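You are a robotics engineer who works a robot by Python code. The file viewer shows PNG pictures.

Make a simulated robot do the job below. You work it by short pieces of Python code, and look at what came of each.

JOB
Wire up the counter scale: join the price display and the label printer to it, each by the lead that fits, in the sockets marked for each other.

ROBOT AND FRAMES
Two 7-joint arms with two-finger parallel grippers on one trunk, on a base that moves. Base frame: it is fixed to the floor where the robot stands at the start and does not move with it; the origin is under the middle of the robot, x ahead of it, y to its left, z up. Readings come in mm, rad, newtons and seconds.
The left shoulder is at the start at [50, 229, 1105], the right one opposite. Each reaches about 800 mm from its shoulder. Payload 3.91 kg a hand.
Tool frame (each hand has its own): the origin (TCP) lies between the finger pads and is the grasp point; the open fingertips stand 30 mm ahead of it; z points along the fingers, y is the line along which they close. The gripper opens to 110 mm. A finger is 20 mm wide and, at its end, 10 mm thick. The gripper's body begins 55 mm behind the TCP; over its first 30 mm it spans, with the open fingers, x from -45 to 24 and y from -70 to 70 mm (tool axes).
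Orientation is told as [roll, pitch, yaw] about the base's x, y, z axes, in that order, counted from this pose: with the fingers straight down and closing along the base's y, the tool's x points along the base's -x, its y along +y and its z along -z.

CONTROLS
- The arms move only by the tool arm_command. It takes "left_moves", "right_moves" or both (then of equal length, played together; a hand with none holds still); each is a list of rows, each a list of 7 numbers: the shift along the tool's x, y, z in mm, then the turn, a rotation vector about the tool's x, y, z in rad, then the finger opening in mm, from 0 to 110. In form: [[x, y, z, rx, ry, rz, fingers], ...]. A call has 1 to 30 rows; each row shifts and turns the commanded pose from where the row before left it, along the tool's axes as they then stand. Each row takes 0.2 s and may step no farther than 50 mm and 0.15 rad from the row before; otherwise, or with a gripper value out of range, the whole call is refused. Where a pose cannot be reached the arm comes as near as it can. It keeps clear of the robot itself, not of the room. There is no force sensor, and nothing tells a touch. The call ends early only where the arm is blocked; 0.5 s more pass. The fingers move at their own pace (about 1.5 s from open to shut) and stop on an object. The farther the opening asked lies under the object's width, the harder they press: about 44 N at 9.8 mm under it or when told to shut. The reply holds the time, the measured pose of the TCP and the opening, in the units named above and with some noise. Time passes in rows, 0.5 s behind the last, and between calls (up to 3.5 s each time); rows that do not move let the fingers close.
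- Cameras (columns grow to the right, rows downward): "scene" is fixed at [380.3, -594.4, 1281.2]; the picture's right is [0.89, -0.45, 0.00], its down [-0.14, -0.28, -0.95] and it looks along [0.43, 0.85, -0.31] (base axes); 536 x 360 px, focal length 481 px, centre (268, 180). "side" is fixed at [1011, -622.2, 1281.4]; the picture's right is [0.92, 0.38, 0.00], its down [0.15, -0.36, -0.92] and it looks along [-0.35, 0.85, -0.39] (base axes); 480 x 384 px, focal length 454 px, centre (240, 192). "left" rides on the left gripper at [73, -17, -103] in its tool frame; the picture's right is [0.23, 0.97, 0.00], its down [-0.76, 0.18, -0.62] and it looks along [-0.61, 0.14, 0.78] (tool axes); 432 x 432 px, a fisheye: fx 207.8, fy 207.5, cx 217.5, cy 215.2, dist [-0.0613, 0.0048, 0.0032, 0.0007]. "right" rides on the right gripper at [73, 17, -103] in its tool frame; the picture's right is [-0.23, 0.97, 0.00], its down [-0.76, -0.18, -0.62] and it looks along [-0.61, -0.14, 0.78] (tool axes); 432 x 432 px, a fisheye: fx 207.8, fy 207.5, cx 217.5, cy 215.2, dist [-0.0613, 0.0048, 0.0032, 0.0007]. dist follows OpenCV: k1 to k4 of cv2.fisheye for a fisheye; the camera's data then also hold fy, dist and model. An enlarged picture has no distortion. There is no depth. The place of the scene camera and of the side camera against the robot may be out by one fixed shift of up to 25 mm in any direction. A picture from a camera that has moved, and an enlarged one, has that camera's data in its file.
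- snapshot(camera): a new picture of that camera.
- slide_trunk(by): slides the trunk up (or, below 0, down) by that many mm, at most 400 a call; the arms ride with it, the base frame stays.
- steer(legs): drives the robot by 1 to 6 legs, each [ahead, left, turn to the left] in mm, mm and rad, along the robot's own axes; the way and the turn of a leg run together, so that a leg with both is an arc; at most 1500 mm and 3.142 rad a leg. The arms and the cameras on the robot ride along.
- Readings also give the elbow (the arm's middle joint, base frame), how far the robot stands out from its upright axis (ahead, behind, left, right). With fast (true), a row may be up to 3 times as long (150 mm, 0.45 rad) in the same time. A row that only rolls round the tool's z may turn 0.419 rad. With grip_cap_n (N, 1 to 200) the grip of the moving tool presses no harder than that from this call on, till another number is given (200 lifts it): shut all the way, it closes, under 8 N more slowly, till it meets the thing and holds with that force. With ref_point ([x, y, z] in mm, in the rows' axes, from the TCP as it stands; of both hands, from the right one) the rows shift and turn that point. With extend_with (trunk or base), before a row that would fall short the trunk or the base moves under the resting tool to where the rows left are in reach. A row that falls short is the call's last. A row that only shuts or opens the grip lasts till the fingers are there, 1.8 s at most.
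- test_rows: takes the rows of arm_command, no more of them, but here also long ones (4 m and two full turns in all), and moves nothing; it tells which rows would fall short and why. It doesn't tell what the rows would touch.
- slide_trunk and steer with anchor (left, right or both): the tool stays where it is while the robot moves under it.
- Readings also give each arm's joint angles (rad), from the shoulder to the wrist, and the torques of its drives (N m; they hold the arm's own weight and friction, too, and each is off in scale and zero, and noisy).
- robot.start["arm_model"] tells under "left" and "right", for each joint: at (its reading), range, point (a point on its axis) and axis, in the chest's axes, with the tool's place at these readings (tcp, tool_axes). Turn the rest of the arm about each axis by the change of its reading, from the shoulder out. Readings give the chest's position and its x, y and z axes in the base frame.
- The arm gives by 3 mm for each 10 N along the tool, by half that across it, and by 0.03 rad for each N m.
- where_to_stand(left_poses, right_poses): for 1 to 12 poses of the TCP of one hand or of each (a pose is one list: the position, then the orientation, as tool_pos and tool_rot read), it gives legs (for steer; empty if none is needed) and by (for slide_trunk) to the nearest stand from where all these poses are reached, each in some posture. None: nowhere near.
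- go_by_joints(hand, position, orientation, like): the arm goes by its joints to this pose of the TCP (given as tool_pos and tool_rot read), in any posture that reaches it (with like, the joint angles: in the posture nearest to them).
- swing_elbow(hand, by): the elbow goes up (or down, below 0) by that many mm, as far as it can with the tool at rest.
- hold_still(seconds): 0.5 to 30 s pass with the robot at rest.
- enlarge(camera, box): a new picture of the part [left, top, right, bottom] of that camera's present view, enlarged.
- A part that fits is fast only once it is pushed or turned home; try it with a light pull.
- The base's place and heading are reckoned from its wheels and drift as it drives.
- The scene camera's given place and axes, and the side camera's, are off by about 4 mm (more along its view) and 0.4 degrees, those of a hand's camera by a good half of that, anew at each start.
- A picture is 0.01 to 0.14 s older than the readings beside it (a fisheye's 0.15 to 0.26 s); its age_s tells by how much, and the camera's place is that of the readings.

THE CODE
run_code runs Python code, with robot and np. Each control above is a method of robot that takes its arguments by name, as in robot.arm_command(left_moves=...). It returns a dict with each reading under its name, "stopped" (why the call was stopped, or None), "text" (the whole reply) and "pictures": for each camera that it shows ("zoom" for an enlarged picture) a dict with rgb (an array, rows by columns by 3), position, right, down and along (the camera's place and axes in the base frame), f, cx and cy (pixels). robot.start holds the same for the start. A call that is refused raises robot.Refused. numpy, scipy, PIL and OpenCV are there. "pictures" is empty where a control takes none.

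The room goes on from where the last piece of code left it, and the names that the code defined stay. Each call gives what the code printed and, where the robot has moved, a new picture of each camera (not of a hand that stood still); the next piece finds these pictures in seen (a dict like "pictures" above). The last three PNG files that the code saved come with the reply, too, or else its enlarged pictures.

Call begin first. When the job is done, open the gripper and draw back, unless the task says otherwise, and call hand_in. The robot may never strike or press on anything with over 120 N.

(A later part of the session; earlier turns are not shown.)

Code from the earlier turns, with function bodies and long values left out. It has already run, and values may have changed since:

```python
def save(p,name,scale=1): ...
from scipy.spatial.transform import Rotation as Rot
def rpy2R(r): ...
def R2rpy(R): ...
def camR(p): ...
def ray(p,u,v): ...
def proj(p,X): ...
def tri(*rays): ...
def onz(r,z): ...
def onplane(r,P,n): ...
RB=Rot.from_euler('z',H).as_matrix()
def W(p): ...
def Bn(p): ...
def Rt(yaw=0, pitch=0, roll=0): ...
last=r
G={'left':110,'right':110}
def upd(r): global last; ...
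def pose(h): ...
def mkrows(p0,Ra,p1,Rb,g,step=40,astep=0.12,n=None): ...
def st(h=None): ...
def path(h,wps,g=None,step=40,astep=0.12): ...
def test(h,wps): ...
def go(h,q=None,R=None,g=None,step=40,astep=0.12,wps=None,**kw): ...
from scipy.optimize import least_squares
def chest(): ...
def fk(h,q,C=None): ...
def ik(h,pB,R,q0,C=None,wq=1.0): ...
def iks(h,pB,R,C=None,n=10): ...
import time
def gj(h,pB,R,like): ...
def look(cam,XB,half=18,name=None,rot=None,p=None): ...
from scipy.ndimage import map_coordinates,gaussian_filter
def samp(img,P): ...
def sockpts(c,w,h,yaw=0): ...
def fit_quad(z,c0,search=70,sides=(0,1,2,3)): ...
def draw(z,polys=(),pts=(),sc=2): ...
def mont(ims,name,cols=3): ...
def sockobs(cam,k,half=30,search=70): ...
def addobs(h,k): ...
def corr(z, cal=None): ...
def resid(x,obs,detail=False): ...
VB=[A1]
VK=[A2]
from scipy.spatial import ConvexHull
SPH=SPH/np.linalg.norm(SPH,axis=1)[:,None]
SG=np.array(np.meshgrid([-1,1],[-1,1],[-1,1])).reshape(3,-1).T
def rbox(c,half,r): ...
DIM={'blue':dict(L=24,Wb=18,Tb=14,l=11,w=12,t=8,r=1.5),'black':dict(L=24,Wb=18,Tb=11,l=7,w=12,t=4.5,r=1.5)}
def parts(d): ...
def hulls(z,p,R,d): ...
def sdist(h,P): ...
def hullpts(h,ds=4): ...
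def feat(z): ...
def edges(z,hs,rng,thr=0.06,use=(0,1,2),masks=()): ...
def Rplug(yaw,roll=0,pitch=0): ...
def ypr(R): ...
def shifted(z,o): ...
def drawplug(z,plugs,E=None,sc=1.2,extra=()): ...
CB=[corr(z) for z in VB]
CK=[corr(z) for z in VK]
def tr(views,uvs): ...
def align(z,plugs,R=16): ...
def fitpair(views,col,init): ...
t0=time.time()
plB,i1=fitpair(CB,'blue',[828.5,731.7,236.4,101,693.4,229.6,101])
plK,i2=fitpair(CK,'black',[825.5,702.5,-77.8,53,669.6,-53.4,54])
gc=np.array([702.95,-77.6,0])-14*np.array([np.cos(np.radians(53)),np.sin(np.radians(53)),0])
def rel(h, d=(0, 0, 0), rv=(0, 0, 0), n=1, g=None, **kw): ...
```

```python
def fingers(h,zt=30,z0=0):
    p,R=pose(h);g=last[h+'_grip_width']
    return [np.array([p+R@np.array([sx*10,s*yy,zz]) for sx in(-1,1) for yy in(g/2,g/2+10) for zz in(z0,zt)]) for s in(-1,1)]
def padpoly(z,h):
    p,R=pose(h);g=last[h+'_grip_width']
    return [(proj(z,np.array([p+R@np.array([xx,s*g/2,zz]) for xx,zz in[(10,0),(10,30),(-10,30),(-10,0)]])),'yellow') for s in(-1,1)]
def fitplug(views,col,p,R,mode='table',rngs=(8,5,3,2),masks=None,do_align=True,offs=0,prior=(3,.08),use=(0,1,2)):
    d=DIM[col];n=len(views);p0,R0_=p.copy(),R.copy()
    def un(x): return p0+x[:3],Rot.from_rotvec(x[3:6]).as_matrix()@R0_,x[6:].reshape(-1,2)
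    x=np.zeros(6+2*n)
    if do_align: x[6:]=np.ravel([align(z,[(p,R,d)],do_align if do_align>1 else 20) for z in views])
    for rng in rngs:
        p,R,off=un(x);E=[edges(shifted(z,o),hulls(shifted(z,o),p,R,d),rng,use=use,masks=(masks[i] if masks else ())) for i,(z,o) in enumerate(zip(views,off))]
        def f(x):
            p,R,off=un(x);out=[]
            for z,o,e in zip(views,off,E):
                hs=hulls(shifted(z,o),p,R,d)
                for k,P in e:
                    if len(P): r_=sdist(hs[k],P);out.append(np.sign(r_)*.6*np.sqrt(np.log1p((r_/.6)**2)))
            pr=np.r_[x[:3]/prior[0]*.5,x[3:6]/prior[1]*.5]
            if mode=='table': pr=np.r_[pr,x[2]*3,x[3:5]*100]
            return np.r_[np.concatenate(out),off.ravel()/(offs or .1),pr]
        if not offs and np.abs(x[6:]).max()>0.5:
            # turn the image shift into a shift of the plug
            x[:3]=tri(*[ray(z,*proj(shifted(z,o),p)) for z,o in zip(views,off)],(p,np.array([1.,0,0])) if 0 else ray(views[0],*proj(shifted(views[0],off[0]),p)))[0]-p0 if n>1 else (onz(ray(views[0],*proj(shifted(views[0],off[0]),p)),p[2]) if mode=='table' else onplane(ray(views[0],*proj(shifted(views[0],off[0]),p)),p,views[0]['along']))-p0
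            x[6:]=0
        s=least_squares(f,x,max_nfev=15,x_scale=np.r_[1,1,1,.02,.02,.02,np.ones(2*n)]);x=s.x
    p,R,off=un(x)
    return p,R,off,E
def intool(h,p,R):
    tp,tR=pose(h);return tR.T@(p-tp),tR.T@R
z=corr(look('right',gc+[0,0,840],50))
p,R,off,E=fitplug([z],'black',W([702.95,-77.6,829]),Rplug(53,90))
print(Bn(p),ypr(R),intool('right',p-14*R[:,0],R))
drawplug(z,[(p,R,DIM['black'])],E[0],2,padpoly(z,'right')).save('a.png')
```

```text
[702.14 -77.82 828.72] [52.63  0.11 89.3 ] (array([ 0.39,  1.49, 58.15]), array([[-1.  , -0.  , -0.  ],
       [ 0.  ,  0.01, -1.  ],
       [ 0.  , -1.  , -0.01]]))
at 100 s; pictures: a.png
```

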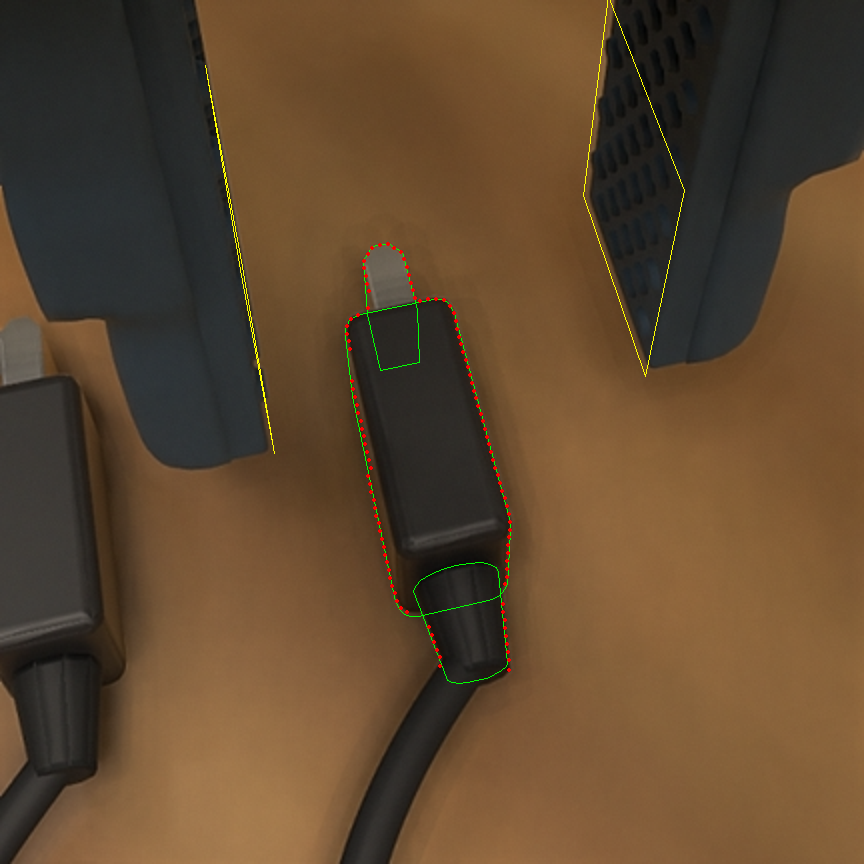

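```python
def fine(h,q,R,tol=0.9,n=3):
    for i in range(n):
        p,Rm=pose(h);e=np.array(q)-Bn(p);ea=Rot.from_matrix(R@Rm.T).as_rotvec()
        if np.linalg.norm(e)<tol and np.linalg.norm(ea)<.008: break
        rel(h,e*.7,Bn(ea)*.7)
    return np.array(q)-Bn(pose(h)[0])
gc=Bn(p-14*R[:,0]);gc[2]=861.5
go('right',gc,Rt(52.8,0),g=30,step=10);print(fine('right',gc,Rt(52.8,0)))
z=corr(look('right',gc+[0,0,-30],40))
p,R,off,E=fitplug([z],'black',p,R)
print(Bn(p),ypr(R),intool('right',p-14*R[:,0],R)[0])
drawplug(z,[(p,R,DIM['black'])],E[0],2,padpoly(z,'right')).save('a.png')
zs=look('side',gc+[0,0,-10],32,'b.png')
```

```text
[-0.15  0.23  1.6 ]
[700.07 -78.17 828.28] [52.67  0.27 88.1 ] [ 1.46  1.75 31.55]
at 103 s; pictures: scene, right, side, a.png, b.png
```

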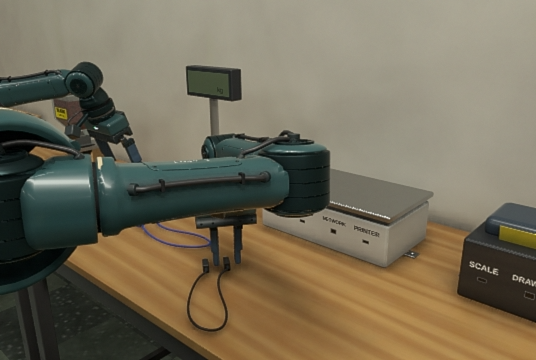

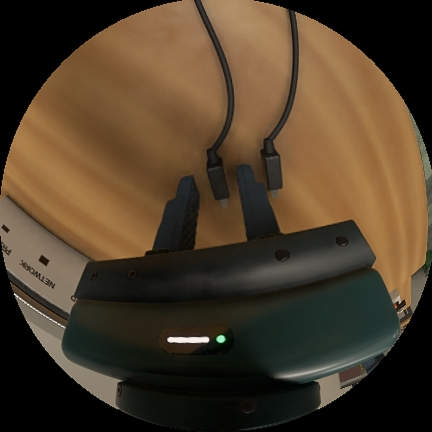

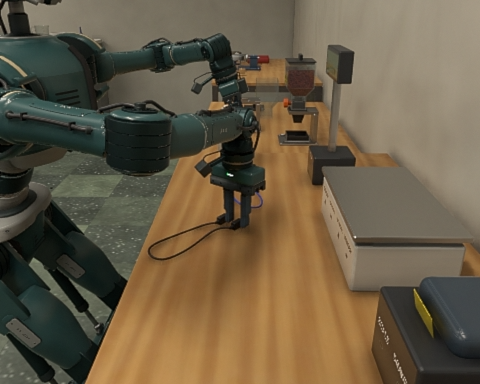

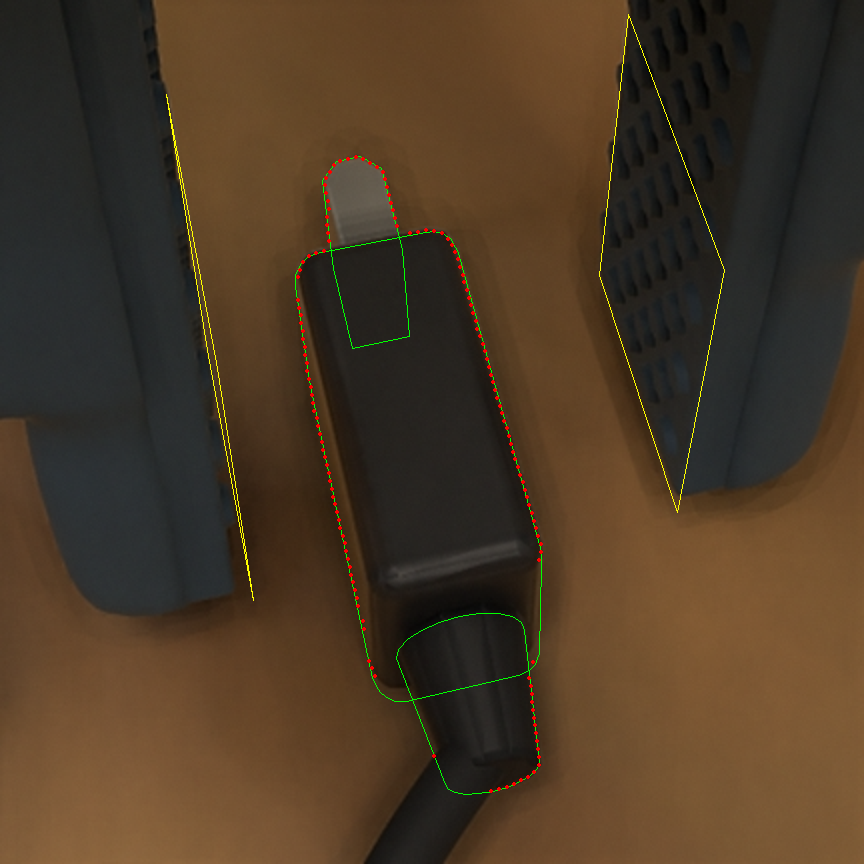

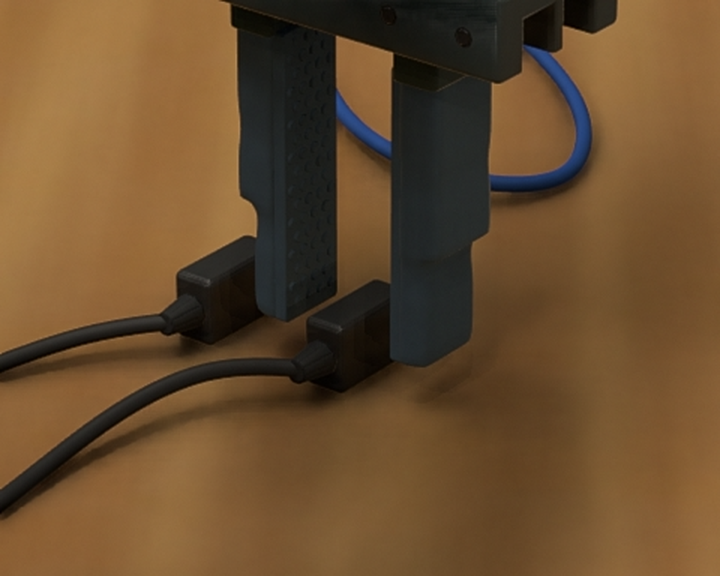

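```python
tp,tR=pose('right');g=last['right_grip_width']
pts=np.array([tp+tR@np.array(v) for v in[(10,g/2,30),(-10,g/2,30),(10,-g/2,30)]])
obs=np.array([(288,321),(337,295),(391,360)])/1.5
o=obs-proj(zs,pts);print(o)
zs2=shifted(zs,o.mean(0))
fm=[ConvexHull(proj(zs2,f)) for f in fingers('right',z0=-20)]
for it in range(2):
    p,R,off,E=fitplug([z,zs2],'black',p,R,mode='free',masks=[(),fm[:1]],do_align=(it==0),prior=(5,.03),rngs=(6,4,3,2))
    print(Bn(p),ypr(R),intool('right',p-14*R[:,0],R)[0])
mont([drawplug(z,[(p,R,DIM['black'])],E[0],1.6,padpoly(z,'right')),drawplug(zs2,[(p,R,DIM['black'])],E[1],1.8,padpoly(zs2,'right'))],'a.png')
```

```text
[[ -1.66 -32.74]
 [ -3.7  -29.76]
 [  1.4  -30.53]]
[701.24 -76.93 825.89] [52.89  1.89 88.65] [-0.24  1.52 33.55]
[701.27 -76.89 825.83] [52.88  2.13 88.65] [-0.29  1.52 33.54]
at 103 s; pictures: a.png
```

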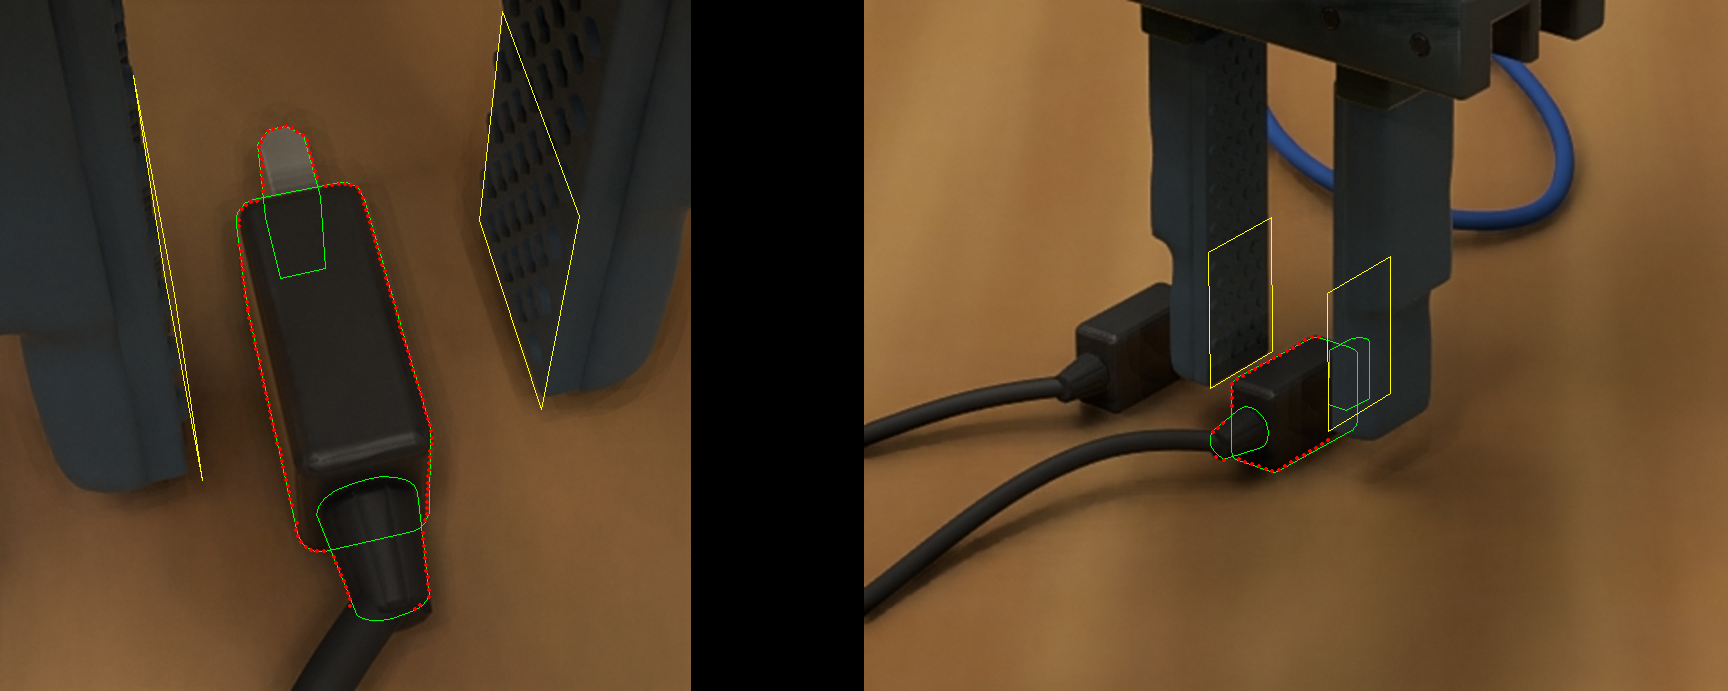

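```python
def grip(h,g,cap=None,n=1):
    G[h]=g;kw={} if cap is None else {'grip_cap_n':cap}
    return upd(robot.arm_command(**{h+'_moves':[[0,0,0,0,0,0,float(g)]]*n},**kw))
tp,tR=pose('right');rel('right',Bn(tR@np.array([0,1.2,1.2])))
st('right')
r=grip('right',0,20,3);print(r['text'])
zg=Bn(pose('right')[0])[2]
rel('right',(0,0,20),n=3);st('right')
tp,tR=pose('right')
z=corr(look('right',Bn(tp+tR@[0,0,32]),40));save(z,'a.png',1.5)
zs=look('side',Bn(tp)+[0,0,-20],40,'b.png')
```

```text
right B [692.92 -87.86 860.6 ] z [ 0. -0. -1.] y [-0.8  0.6 -0. ] grip 29.6 elbow [ 564.78 -354.75 1092.8 ] q [ 1.52  0.49 -1.69  1.67  1.51 -1.43  0.26]
t: 104.8
left_tool_pos: [553.2, 500.2, 979.8]
left_tool_rot: [0.001, -0.353, 0.374]
left_grip_width: 110.1
left_joint angles: [1.562, 1.056, -1.389, 2.016, 1.354, -1.524, 0.942]
left_joint torques: [10.55, -1.04, 6.76, -0.43, -0.3, 0.24, -0.04]
left_elbow: [233.2, 621.2, 1108.9]
right_tool_pos: [675.7, 176.3, 860.7]
right_tool_rot: [-0.002, -0.001, 1.305]
right_grip_width: 11.1
right_joint angles: [1.525, 0.49, -1.691, 1.672, 1.515, -1.433, 0.265]
right_joint torques: [15.82, 0.89, 7.01, -0.04, -0.05, -0.02, -0.03]
right_elbow: [656.2, -119.3, 1092.8]
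right joints allow a turn about the tool's z of: [2.793, -3.142]
trunk travel left (down, up): [-330.0, 173.0]
robot x, y, heading: [208.8, 84.9, 0.382]
stands out: [521.0, 295.0, 554.0, 419.0]
chest position: [213.0, 86.2, 1106.0]
chest axes: [[0.9278, 0.3731, 0.0], [-0.3731, 0.9278, 0.0], [0.0, 0.0, 1.0]]
right B [693.49 -87.77 879.7 ] z [ 0.  0. -1.] y [-0.8  0.6 -0. ] grip 11.1 elbow [ 564.13 -358.8  1099.6 ] q [ 1.55  0.49 -1.67  1.68  1.54 -1.47  0.27]
at 106 s; pictures: scene, right, side, a.png, b.png
```

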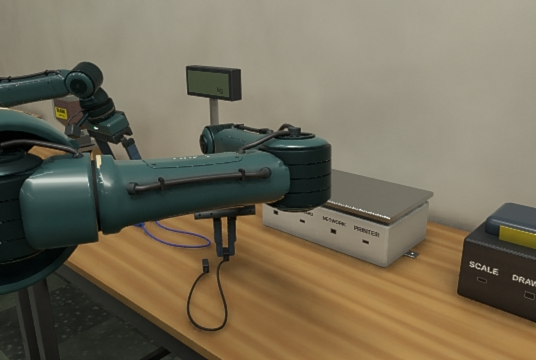

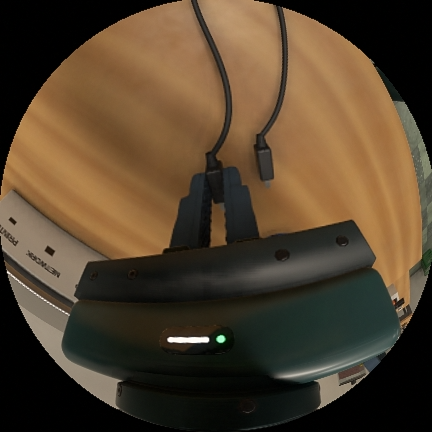

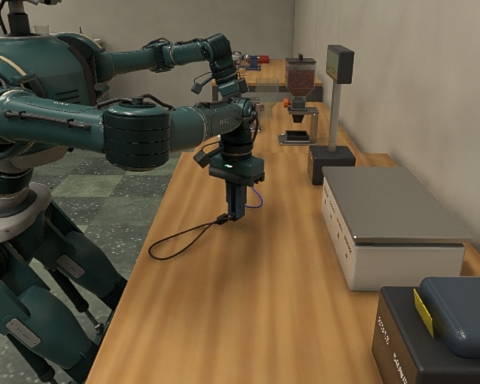

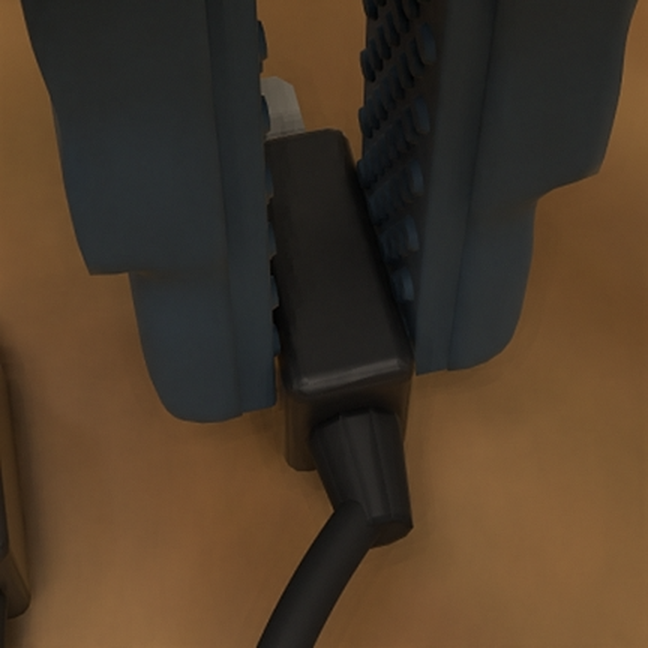

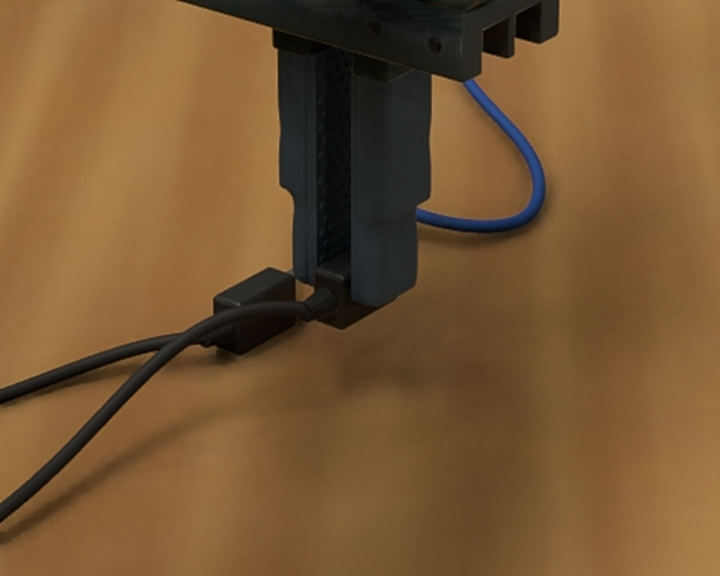

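```python
def tcp_for(center,R,off): return np.array(center,float)-Bn(R@np.array(off,float))
OFF=[0,0,33]
Rr=Rt(0,0,52)
test('right',[([745,-310,885],Rt(0,0)),(tcp_for([745,-310,855],Rr,OFF),Rr),(tcp_for([745,-310,830],Rr,OFF),Rr)])
go('right',[745,-310,885],Rt(0,0),step=15,astep=.08);st('right')
print(ik('right',tcp_for([745,-310,830],Rr,OFF),Rr,last['right_joint angles']))
```

```text
every row is in reach
right B [ 743.58 -310.46  885.5 ] z [ 0.01 -0.   -1.  ] y [-0.  1. -0.] grip 11.1 elbow [ 487.61 -462.7  1104.6 ] q [ 1.54  0.92 -1.64  1.51  1.55 -1.48  0.6 ]
(array([ 0.9 ,  0.9 , -0.83,  1.02,  2.05, -1.55, -0.06]), np.float64(0.0021800185479389387), np.float64(0.46066791777887595))
at 110 s; pictures: scene, right, side
```

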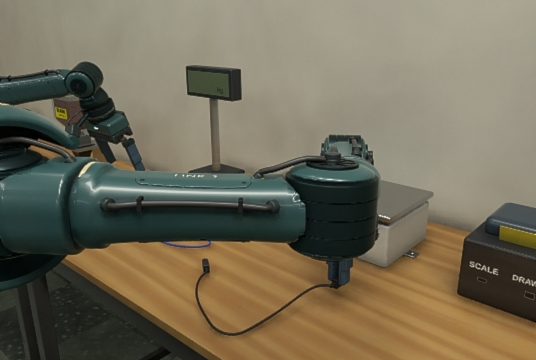

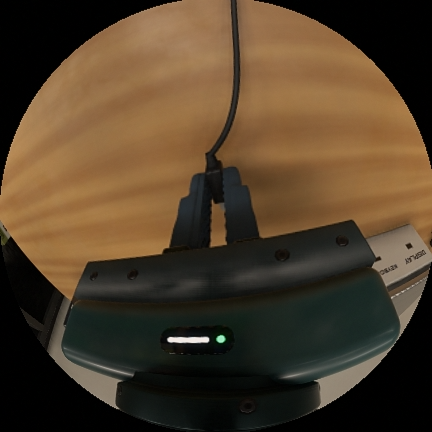

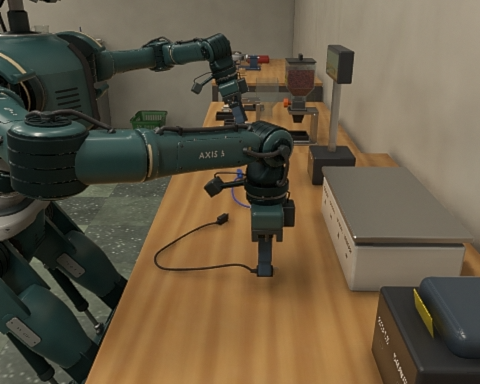

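```python
def plugpath(h,c0,Ra,c1,Rb,off,n):
    rv=Rot.from_matrix(Rb@Ra.T).as_rotvec();w=[]
    for i in range(1,n+1):
        R=Rot.from_rotvec(rv*i/n).as_matrix()@Ra; w.append((tcp_for(np.array(c0)+(np.array(c1)-np.array(c0))*i/n,R,off),R))
    return w
tp,tR=pose('right');c0=Bn(tp+tR@OFF)
go('right',wps=plugpath('right',c0,tR,[745,-310,860],Rr,OFF,12));st('right')
tp,tR=pose('right')
z=corr(look('right',Bn(tp+tR@[0,0,32]),60));save(z,'a.png',1.5)
zs=look('side',Bn(tp)+[0,-60,0],90,'b.png')
```

```text
right B [ 745.07 -335.51  879.9 ] z [-0.    0.79 -0.61] y [0.01 0.61 0.79] grip 11.0 elbow [ 450.11 -481.82 1051.3 ] q [ 1.19  1.01 -1.33  1.07  2.35 -1.43 -0.1 ]
at 113 s; pictures: scene, right, side, a.png, b.png
```

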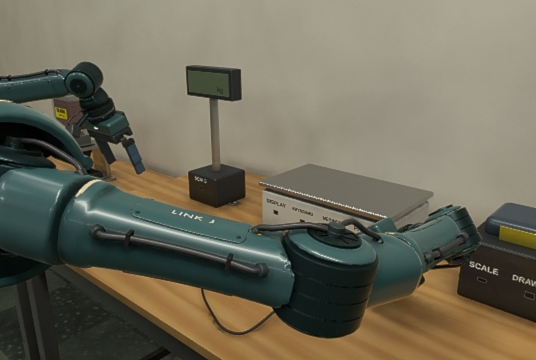

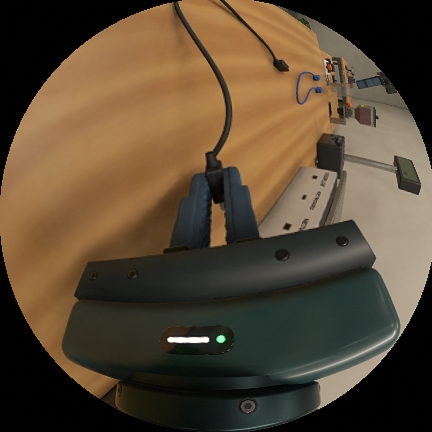

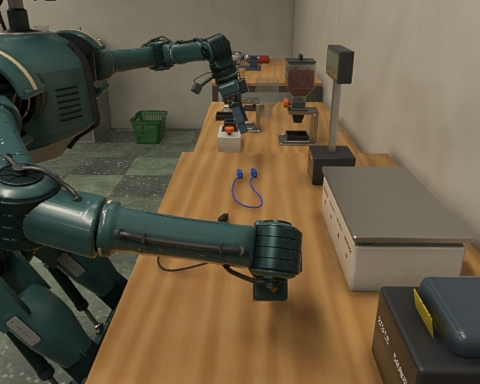

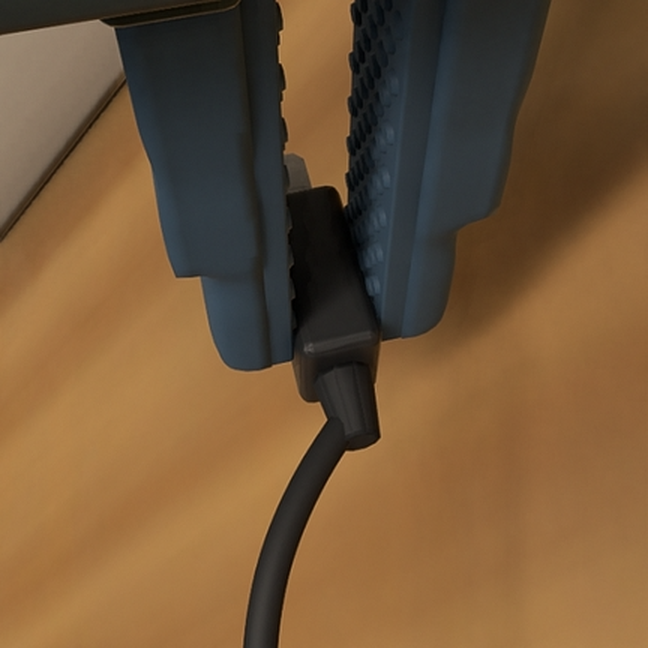

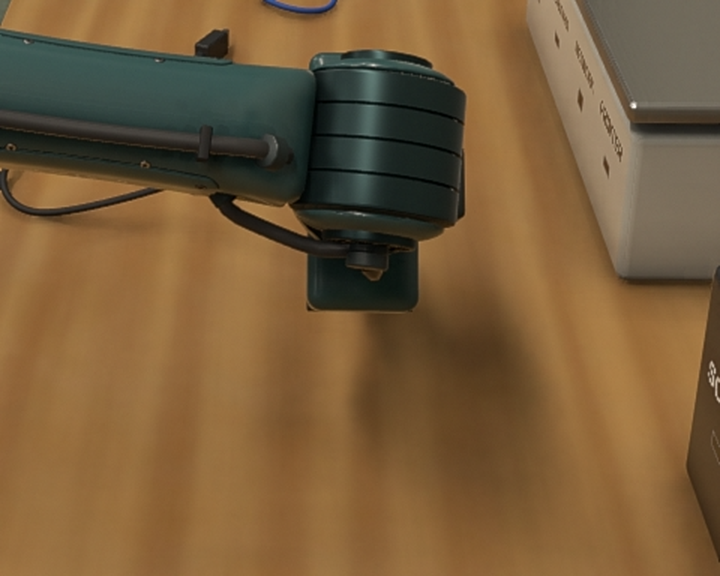

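```python
pr=seen['right'];tp,tR=pose('right')
for uv in[(63,345),(75,297),(95,377),(400,335),(378,268)]:
    print(uv,tR.T@(onplane(ray(pr,*uv),tp+tR@[22,0,0],tR[:,0])-tp))
t=test('left',[([700,-50,950],Rt(-50,30)),([720,-170,915],Rt(-75,35))])
```

```text
(63, 345) [ 22.   -52.43 -97.  ]
(75, 297) [ 22.   -54.56 -74.1 ]
(95, 377) [  22.    -31.92 -104.19]
(400, 335) [  22.     53.58 -100.16]
(378, 268) [ 22.    55.28 -76.99]
every row is in reach
at 113 s; pictures: scene, side
```

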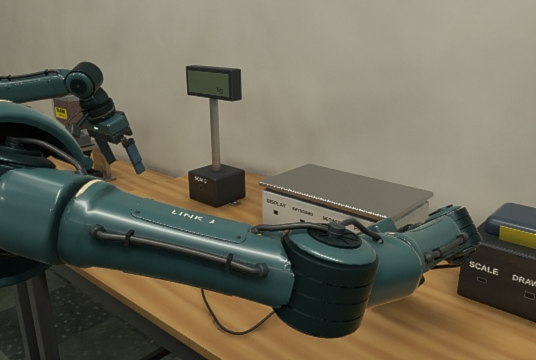

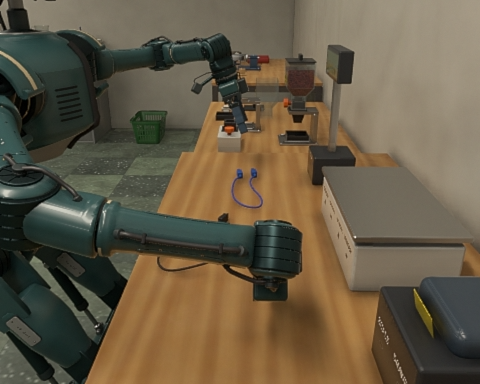

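```python
go('left',wps=[([700,-50,950],Rt(-50,30)),([720,-170,915],Rt(-75,35))])
Rr=Rt(0,0,55)
go('right',tcp_for([745,-310,835],Rr,OFF),Rr,step=8);st()
tp,tR=pose('right');c=Bn(tp+tR@OFF);print(c)
z=corr(look('right',c,50));zl=corr(look('left',c,30))
pg=W(c)+14*W([1,0,0]);Rg=Rplug(0,145)
mont([drawplug(z,[(pg,Rg,DIM['black'])],None,1.6),drawplug(zl,[(pg,Rg,DIM['black'])],None,1.6,padpoly(zl,'right'))],'a.png')
```

```text
left B [ 722.48 -169.51  913.5 ] z [ 0.15 -0.55 -0.82] y [ 0.96  0.26 -0.01] grip 110.1 elbow [ 582.06  214.12 1049.8 ] q [ 1.37  0.01 -1.42  1.29  1.37 -1.05 -0.06]
right B [ 745.34 -337.24  853.3 ] z [-0.    0.82 -0.58] y [-0.    0.58  0.82] grip 11.0 elbow [ 449.71 -471.   1029.6 ] q [ 1.11  0.98 -1.27  1.    2.38 -1.45 -0.17]
[ 745.23 -310.24  834.32]
at 117 s; pictures: scene, right, left, side, a.png
```

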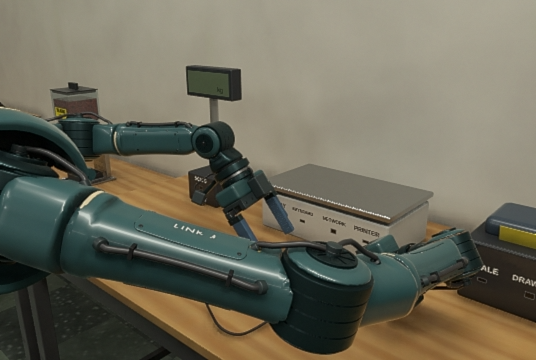

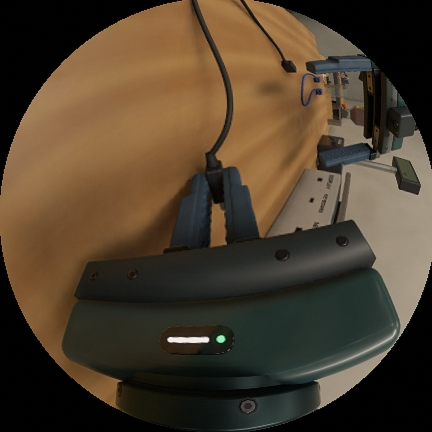

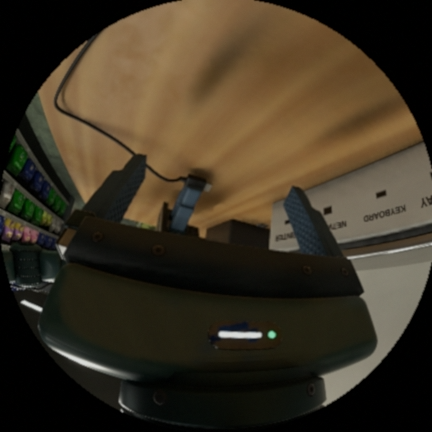

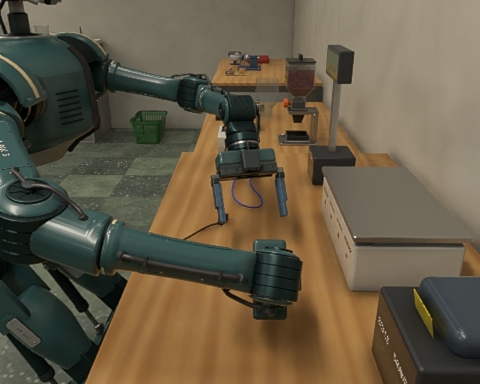

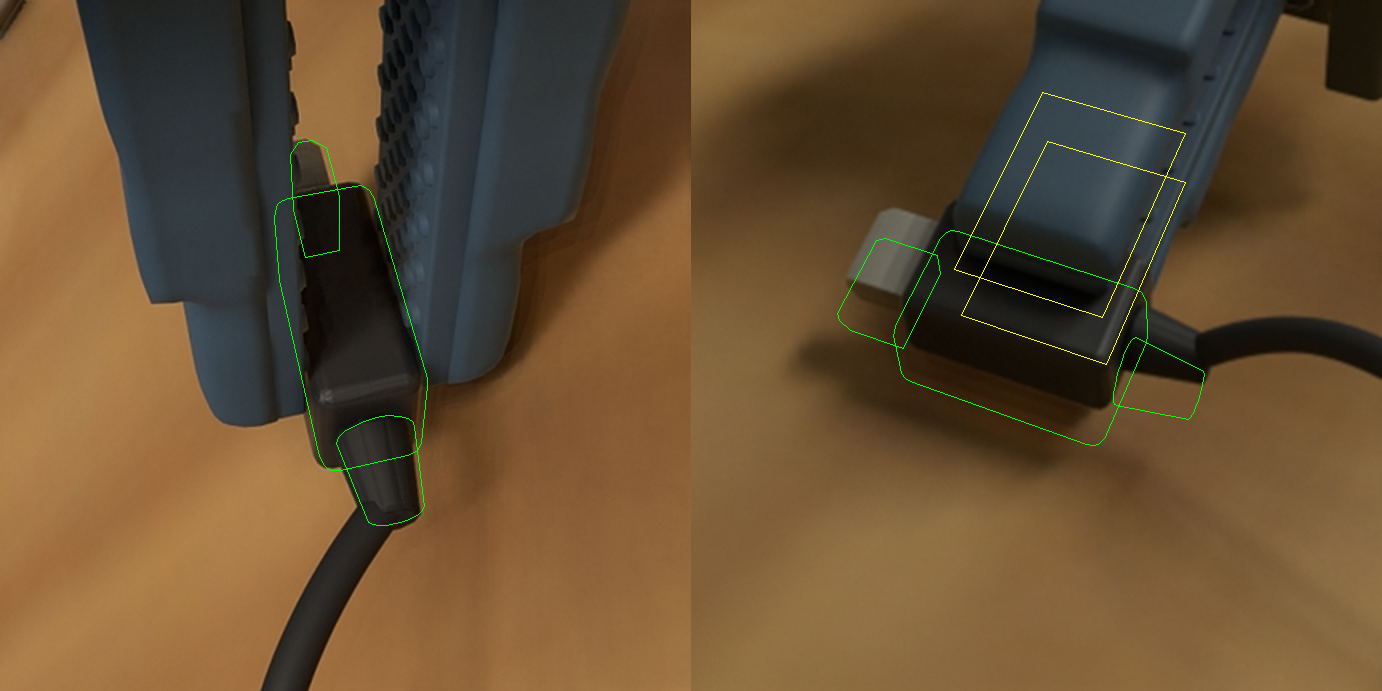

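```python
ims=[]
for dz in(-4,-2.5):
    rel('right',(0,0,dz),n=2);tp,tR=pose('right');c=Bn(tp+tR@OFF);print(c,last['right_joint torques'])
    ims+=[draw(look('left',c,30),sc=1.3),draw(look('right',c,50),sc=1.3)]
mont(ims,'a.png',2)
```

```text
[ 744.8  -309.43  831.42] [13.37, 4.1, 5.52, 0.49, 0.38, -0.05, -0.04]
[ 744.89 -309.42  831.46] [10.79, 3.57, 4.22, -0.51, -0.1, 0.18, -0.1]
at 119 s; pictures: scene, right, side, a.png
```

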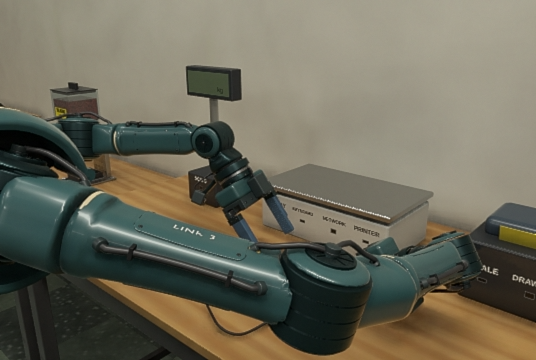

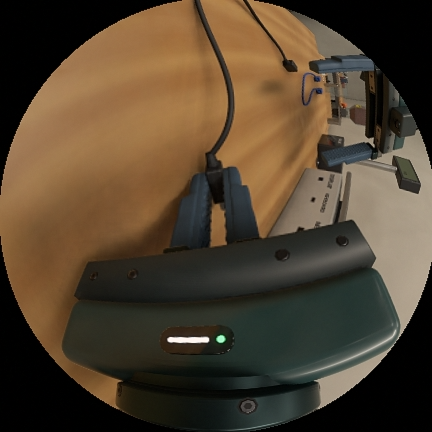

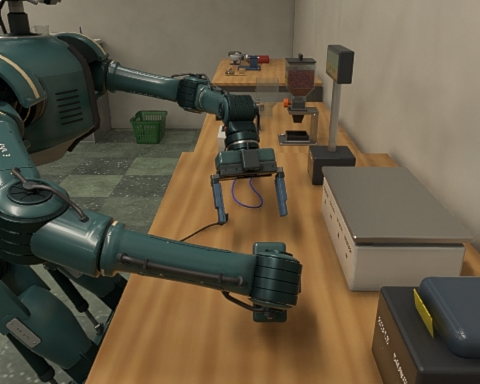

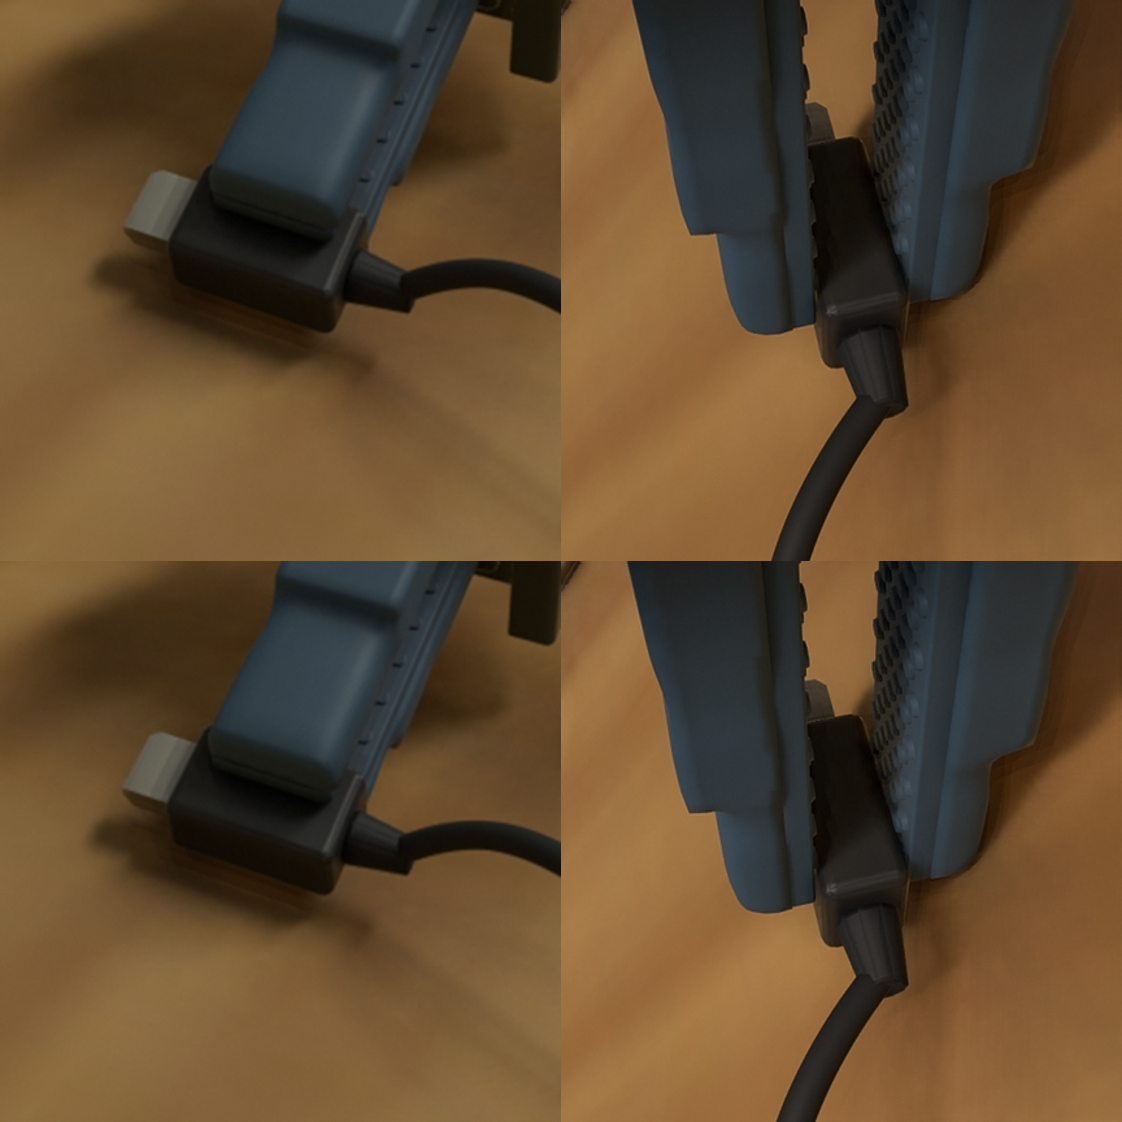

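```python
ims=[]
rel('right',(0,0,3));tp,tR=pose('right');print(Bn(tp+tR@OFF))
rel('right',Bn(tR@[0,2.5,0]),g=17,n=2);grip('right',17);ims.append(draw(look('left',c,30),sc=1.3));st('right')
rel('right',(0,-8,0),n=4);ims.append(draw(look('left',c,30),sc=1.3))
rel('right',(0,-14,1),n=4);ims.append(draw(look('left',c,30),sc=1.3))
ims.append(draw(look('right',c,50),sc=1.3));st('right')
mont(ims,'a.png',2)
```

```text
[ 744.99 -309.46  831.42]
right B [ 744.92 -334.81  853.6 ] z [-0.    0.82 -0.58] y [-0.    0.58  0.82] grip 17.2 elbow [ 453.29 -472.   1026.9 ] q [ 1.11  0.97 -1.27  1.    2.37 -1.45 -0.17]
right B [ 744.7  -358.74  853.  ] z [-0.    0.82 -0.57] y [0.   0.57 0.82] grip 17.2 elbow [ 457.32 -470.28 1029.3 ] q [ 1.11  0.96 -1.26  0.91  2.37 -1.52 -0.22]
at 122 s; pictures: scene, right, side, a.png
```

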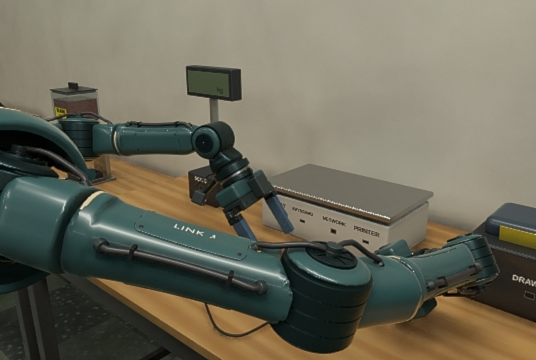

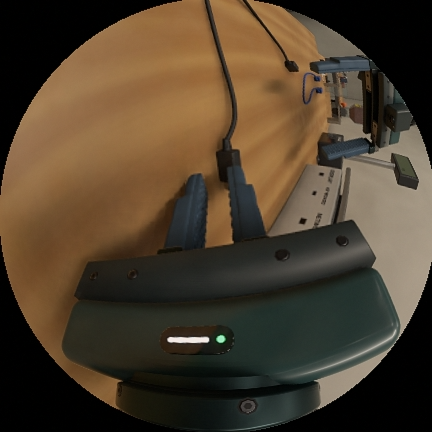

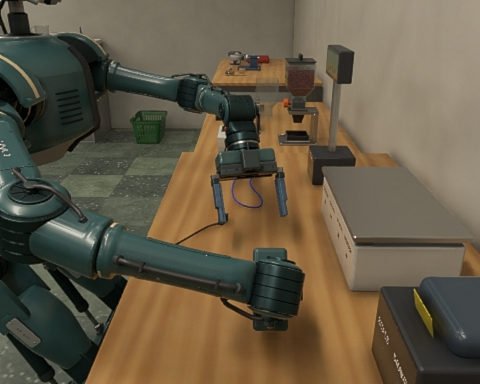

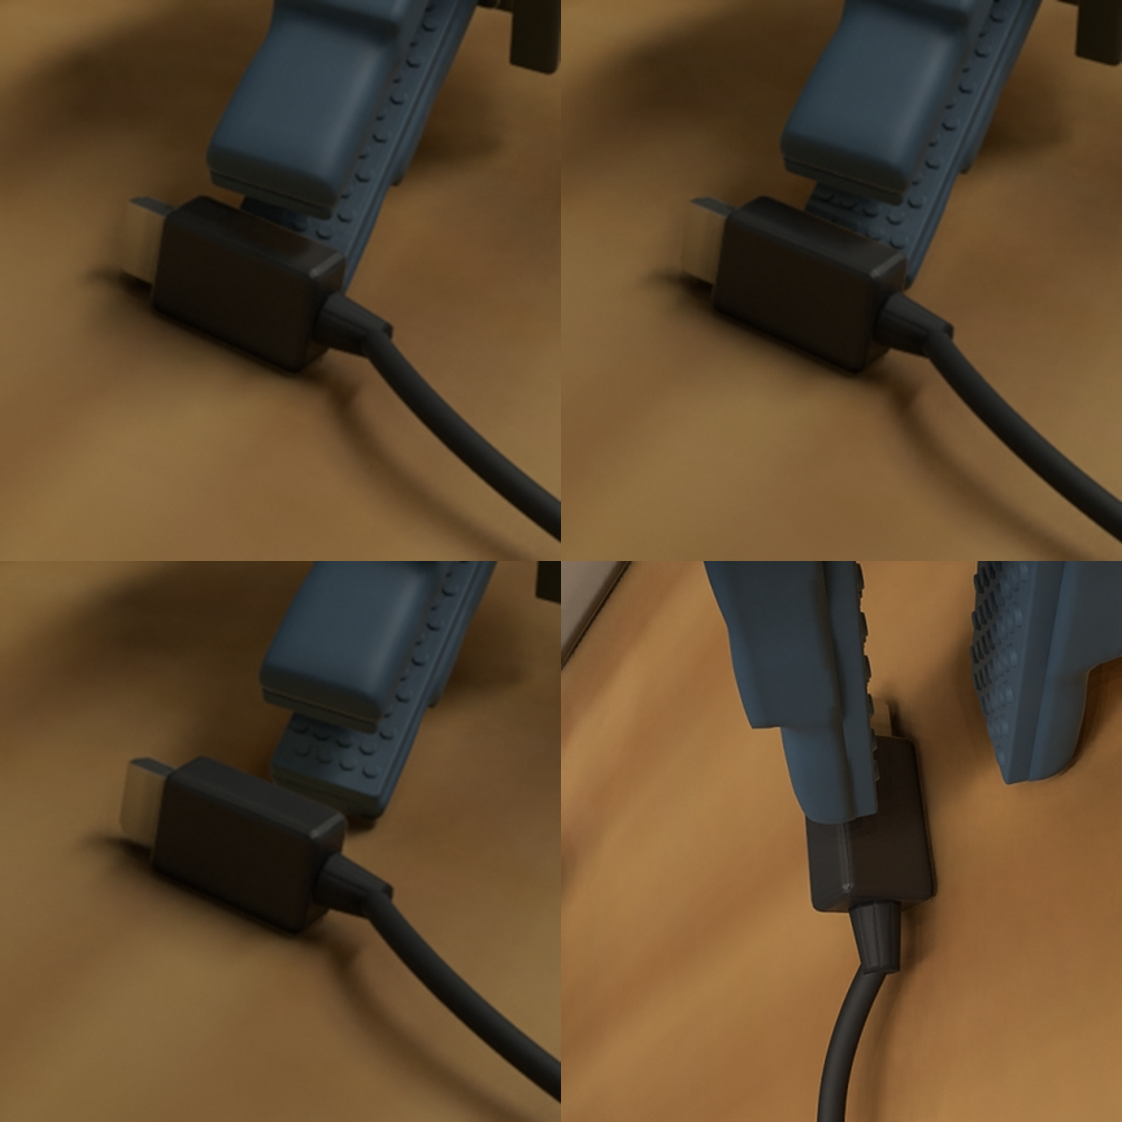

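```python
rel('right',(0,-10,40),n=3)
go('right',[680,-330,990],Rt(0,20),g=40)
go('left',wps=[([700,-100,970],Rt(-50,25)),([690,60,990],Rt(0,10))],g=40)
r=upd(robot.steer(legs=[[0,-250,0]]));print(r['text']);st()
```

```text
t: 131.2
left_tool_pos: [710.9, 82.4, 992.7]
left_tool_rot: [0.002, -0.184, 0.384]
left_grip_width: 40.0
left_joint angles: [1.587, 0.424, -1.368, 1.759, 1.443, -1.73, 1.309]
left_joint torques: [13.42, -0.93, 6.89, -0.32, -0.2, 0.08, -0.04]
left_elbow: [494.1, 298.4, 1117.9]
right_tool_pos: [847.4, -282.7, 991.1]
right_tool_rot: [0.001, -0.353, 0.381]
right_grip_width: 40.1
right_joint angles: [1.541, 1.279, -1.33, 2.03, 1.415, -1.503, 0.745]
right_joint torques: [10.45, 0.82, 7.01, -0.78, -0.21, 0.19, -0.04]
right_elbow: [647.2, -569.1, 1111.5]
trunk travel left (down, up): [-329.0, 174.0]
robot x, y, heading: [307.6, -143.2, 0.383]
stands out: [494.0, 295.0, 398.0, 586.0]
chest position: [303.9, -145.3, 1108.1]
chest axes: [[0.9271, 0.3749, 0.0], [-0.3749, 0.9271, 0.0007], [0.0002, -0.0007, 1.0]]
left B [ 690.56 -187.86  992.7 ] z [ 0.18  0.   -0.98] y [-0.  1.  0.] grip 40.0 elbow [ 569.63   93.27 1117.9 ] q [ 1.59  0.42 -1.37  1.76  1.44 -1.73  1.31]
right B [ 681.51 -577.53  991.1 ] z [ 0.35  0.   -0.94] y [-0.  1.  0.] grip 40.1 elbow [ 389.17 -768.95 1111.5 ] q [ 1.54  1.28 -1.33  2.03  1.42 -1.5   0.74]
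at 131 s; pictures: scene, right, left, side
```

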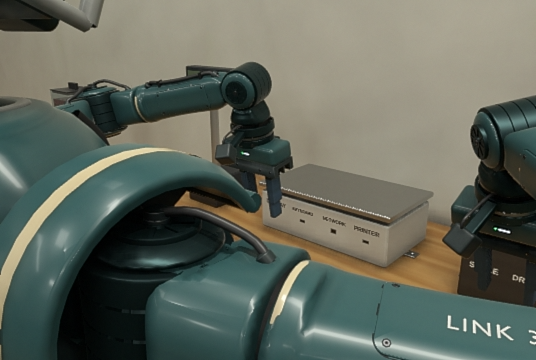

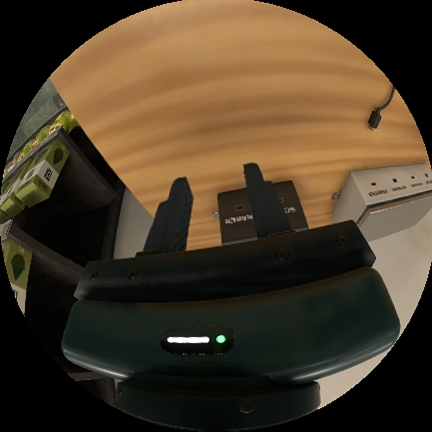

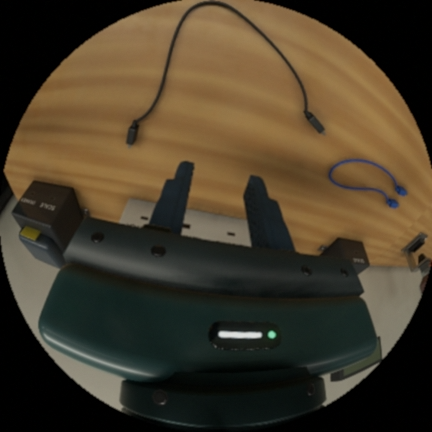

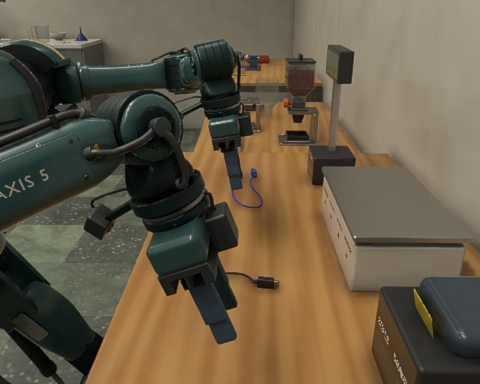

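```python
pr=seen['right'];pl=seen['left']
for uv in[(50,80),(155,215),(100,150)]: print('bench end',Bn(onz(ray(pr,*uv),820)))
for uv in[(73,113),(30,140)]: print('shelf foot?',Bn(onz(ray(pr,*uv),0)),Bn(ray(pr,*uv)[1]))
a=Bn(onz(ray(pl,132,143),829));b=Bn(onz(ray(pl,137,121),829));print(a,b)
print(Bn(onz(ray(pl,323,132),829)),Bn(onz(ray(pl,307,113),829)))
go('left',[762,-305,890],Rt(0,0),g=34);st('left')
z=corr(look('left',[748,-305,835],50));save(z,'a.png',2)
```

```text
bench end [ 561.58 -760.33  820.  ]
bench end [ 916.47 -755.16  820.  ]
bench end [ 711.96 -757.61  820.  ]
shelf foot? [  812.82 -1431.04     0.  ] [ 0.17 -0.63 -0.76]
shelf foot? [  761.48 -1942.77     0.  ] [ 0.11 -0.79 -0.61]
[ 759.74 -308.51  829.  ] [ 722.16 -301.21  829.  ]
[670.62 -49.5  829.  ] [654.04 -84.97 829.  ]
left B [ 760.75 -305.49  887.7 ] z [-0. -0. -1.] y [-0.  1. -0.] grip 33.6 elbow [ 584.48  -60.05 1076.2 ] q [ 1.45 -0.09 -1.45  0.93  1.4  -1.6   1.  ]
at 133 s; pictures: scene, left, side, a.png
```

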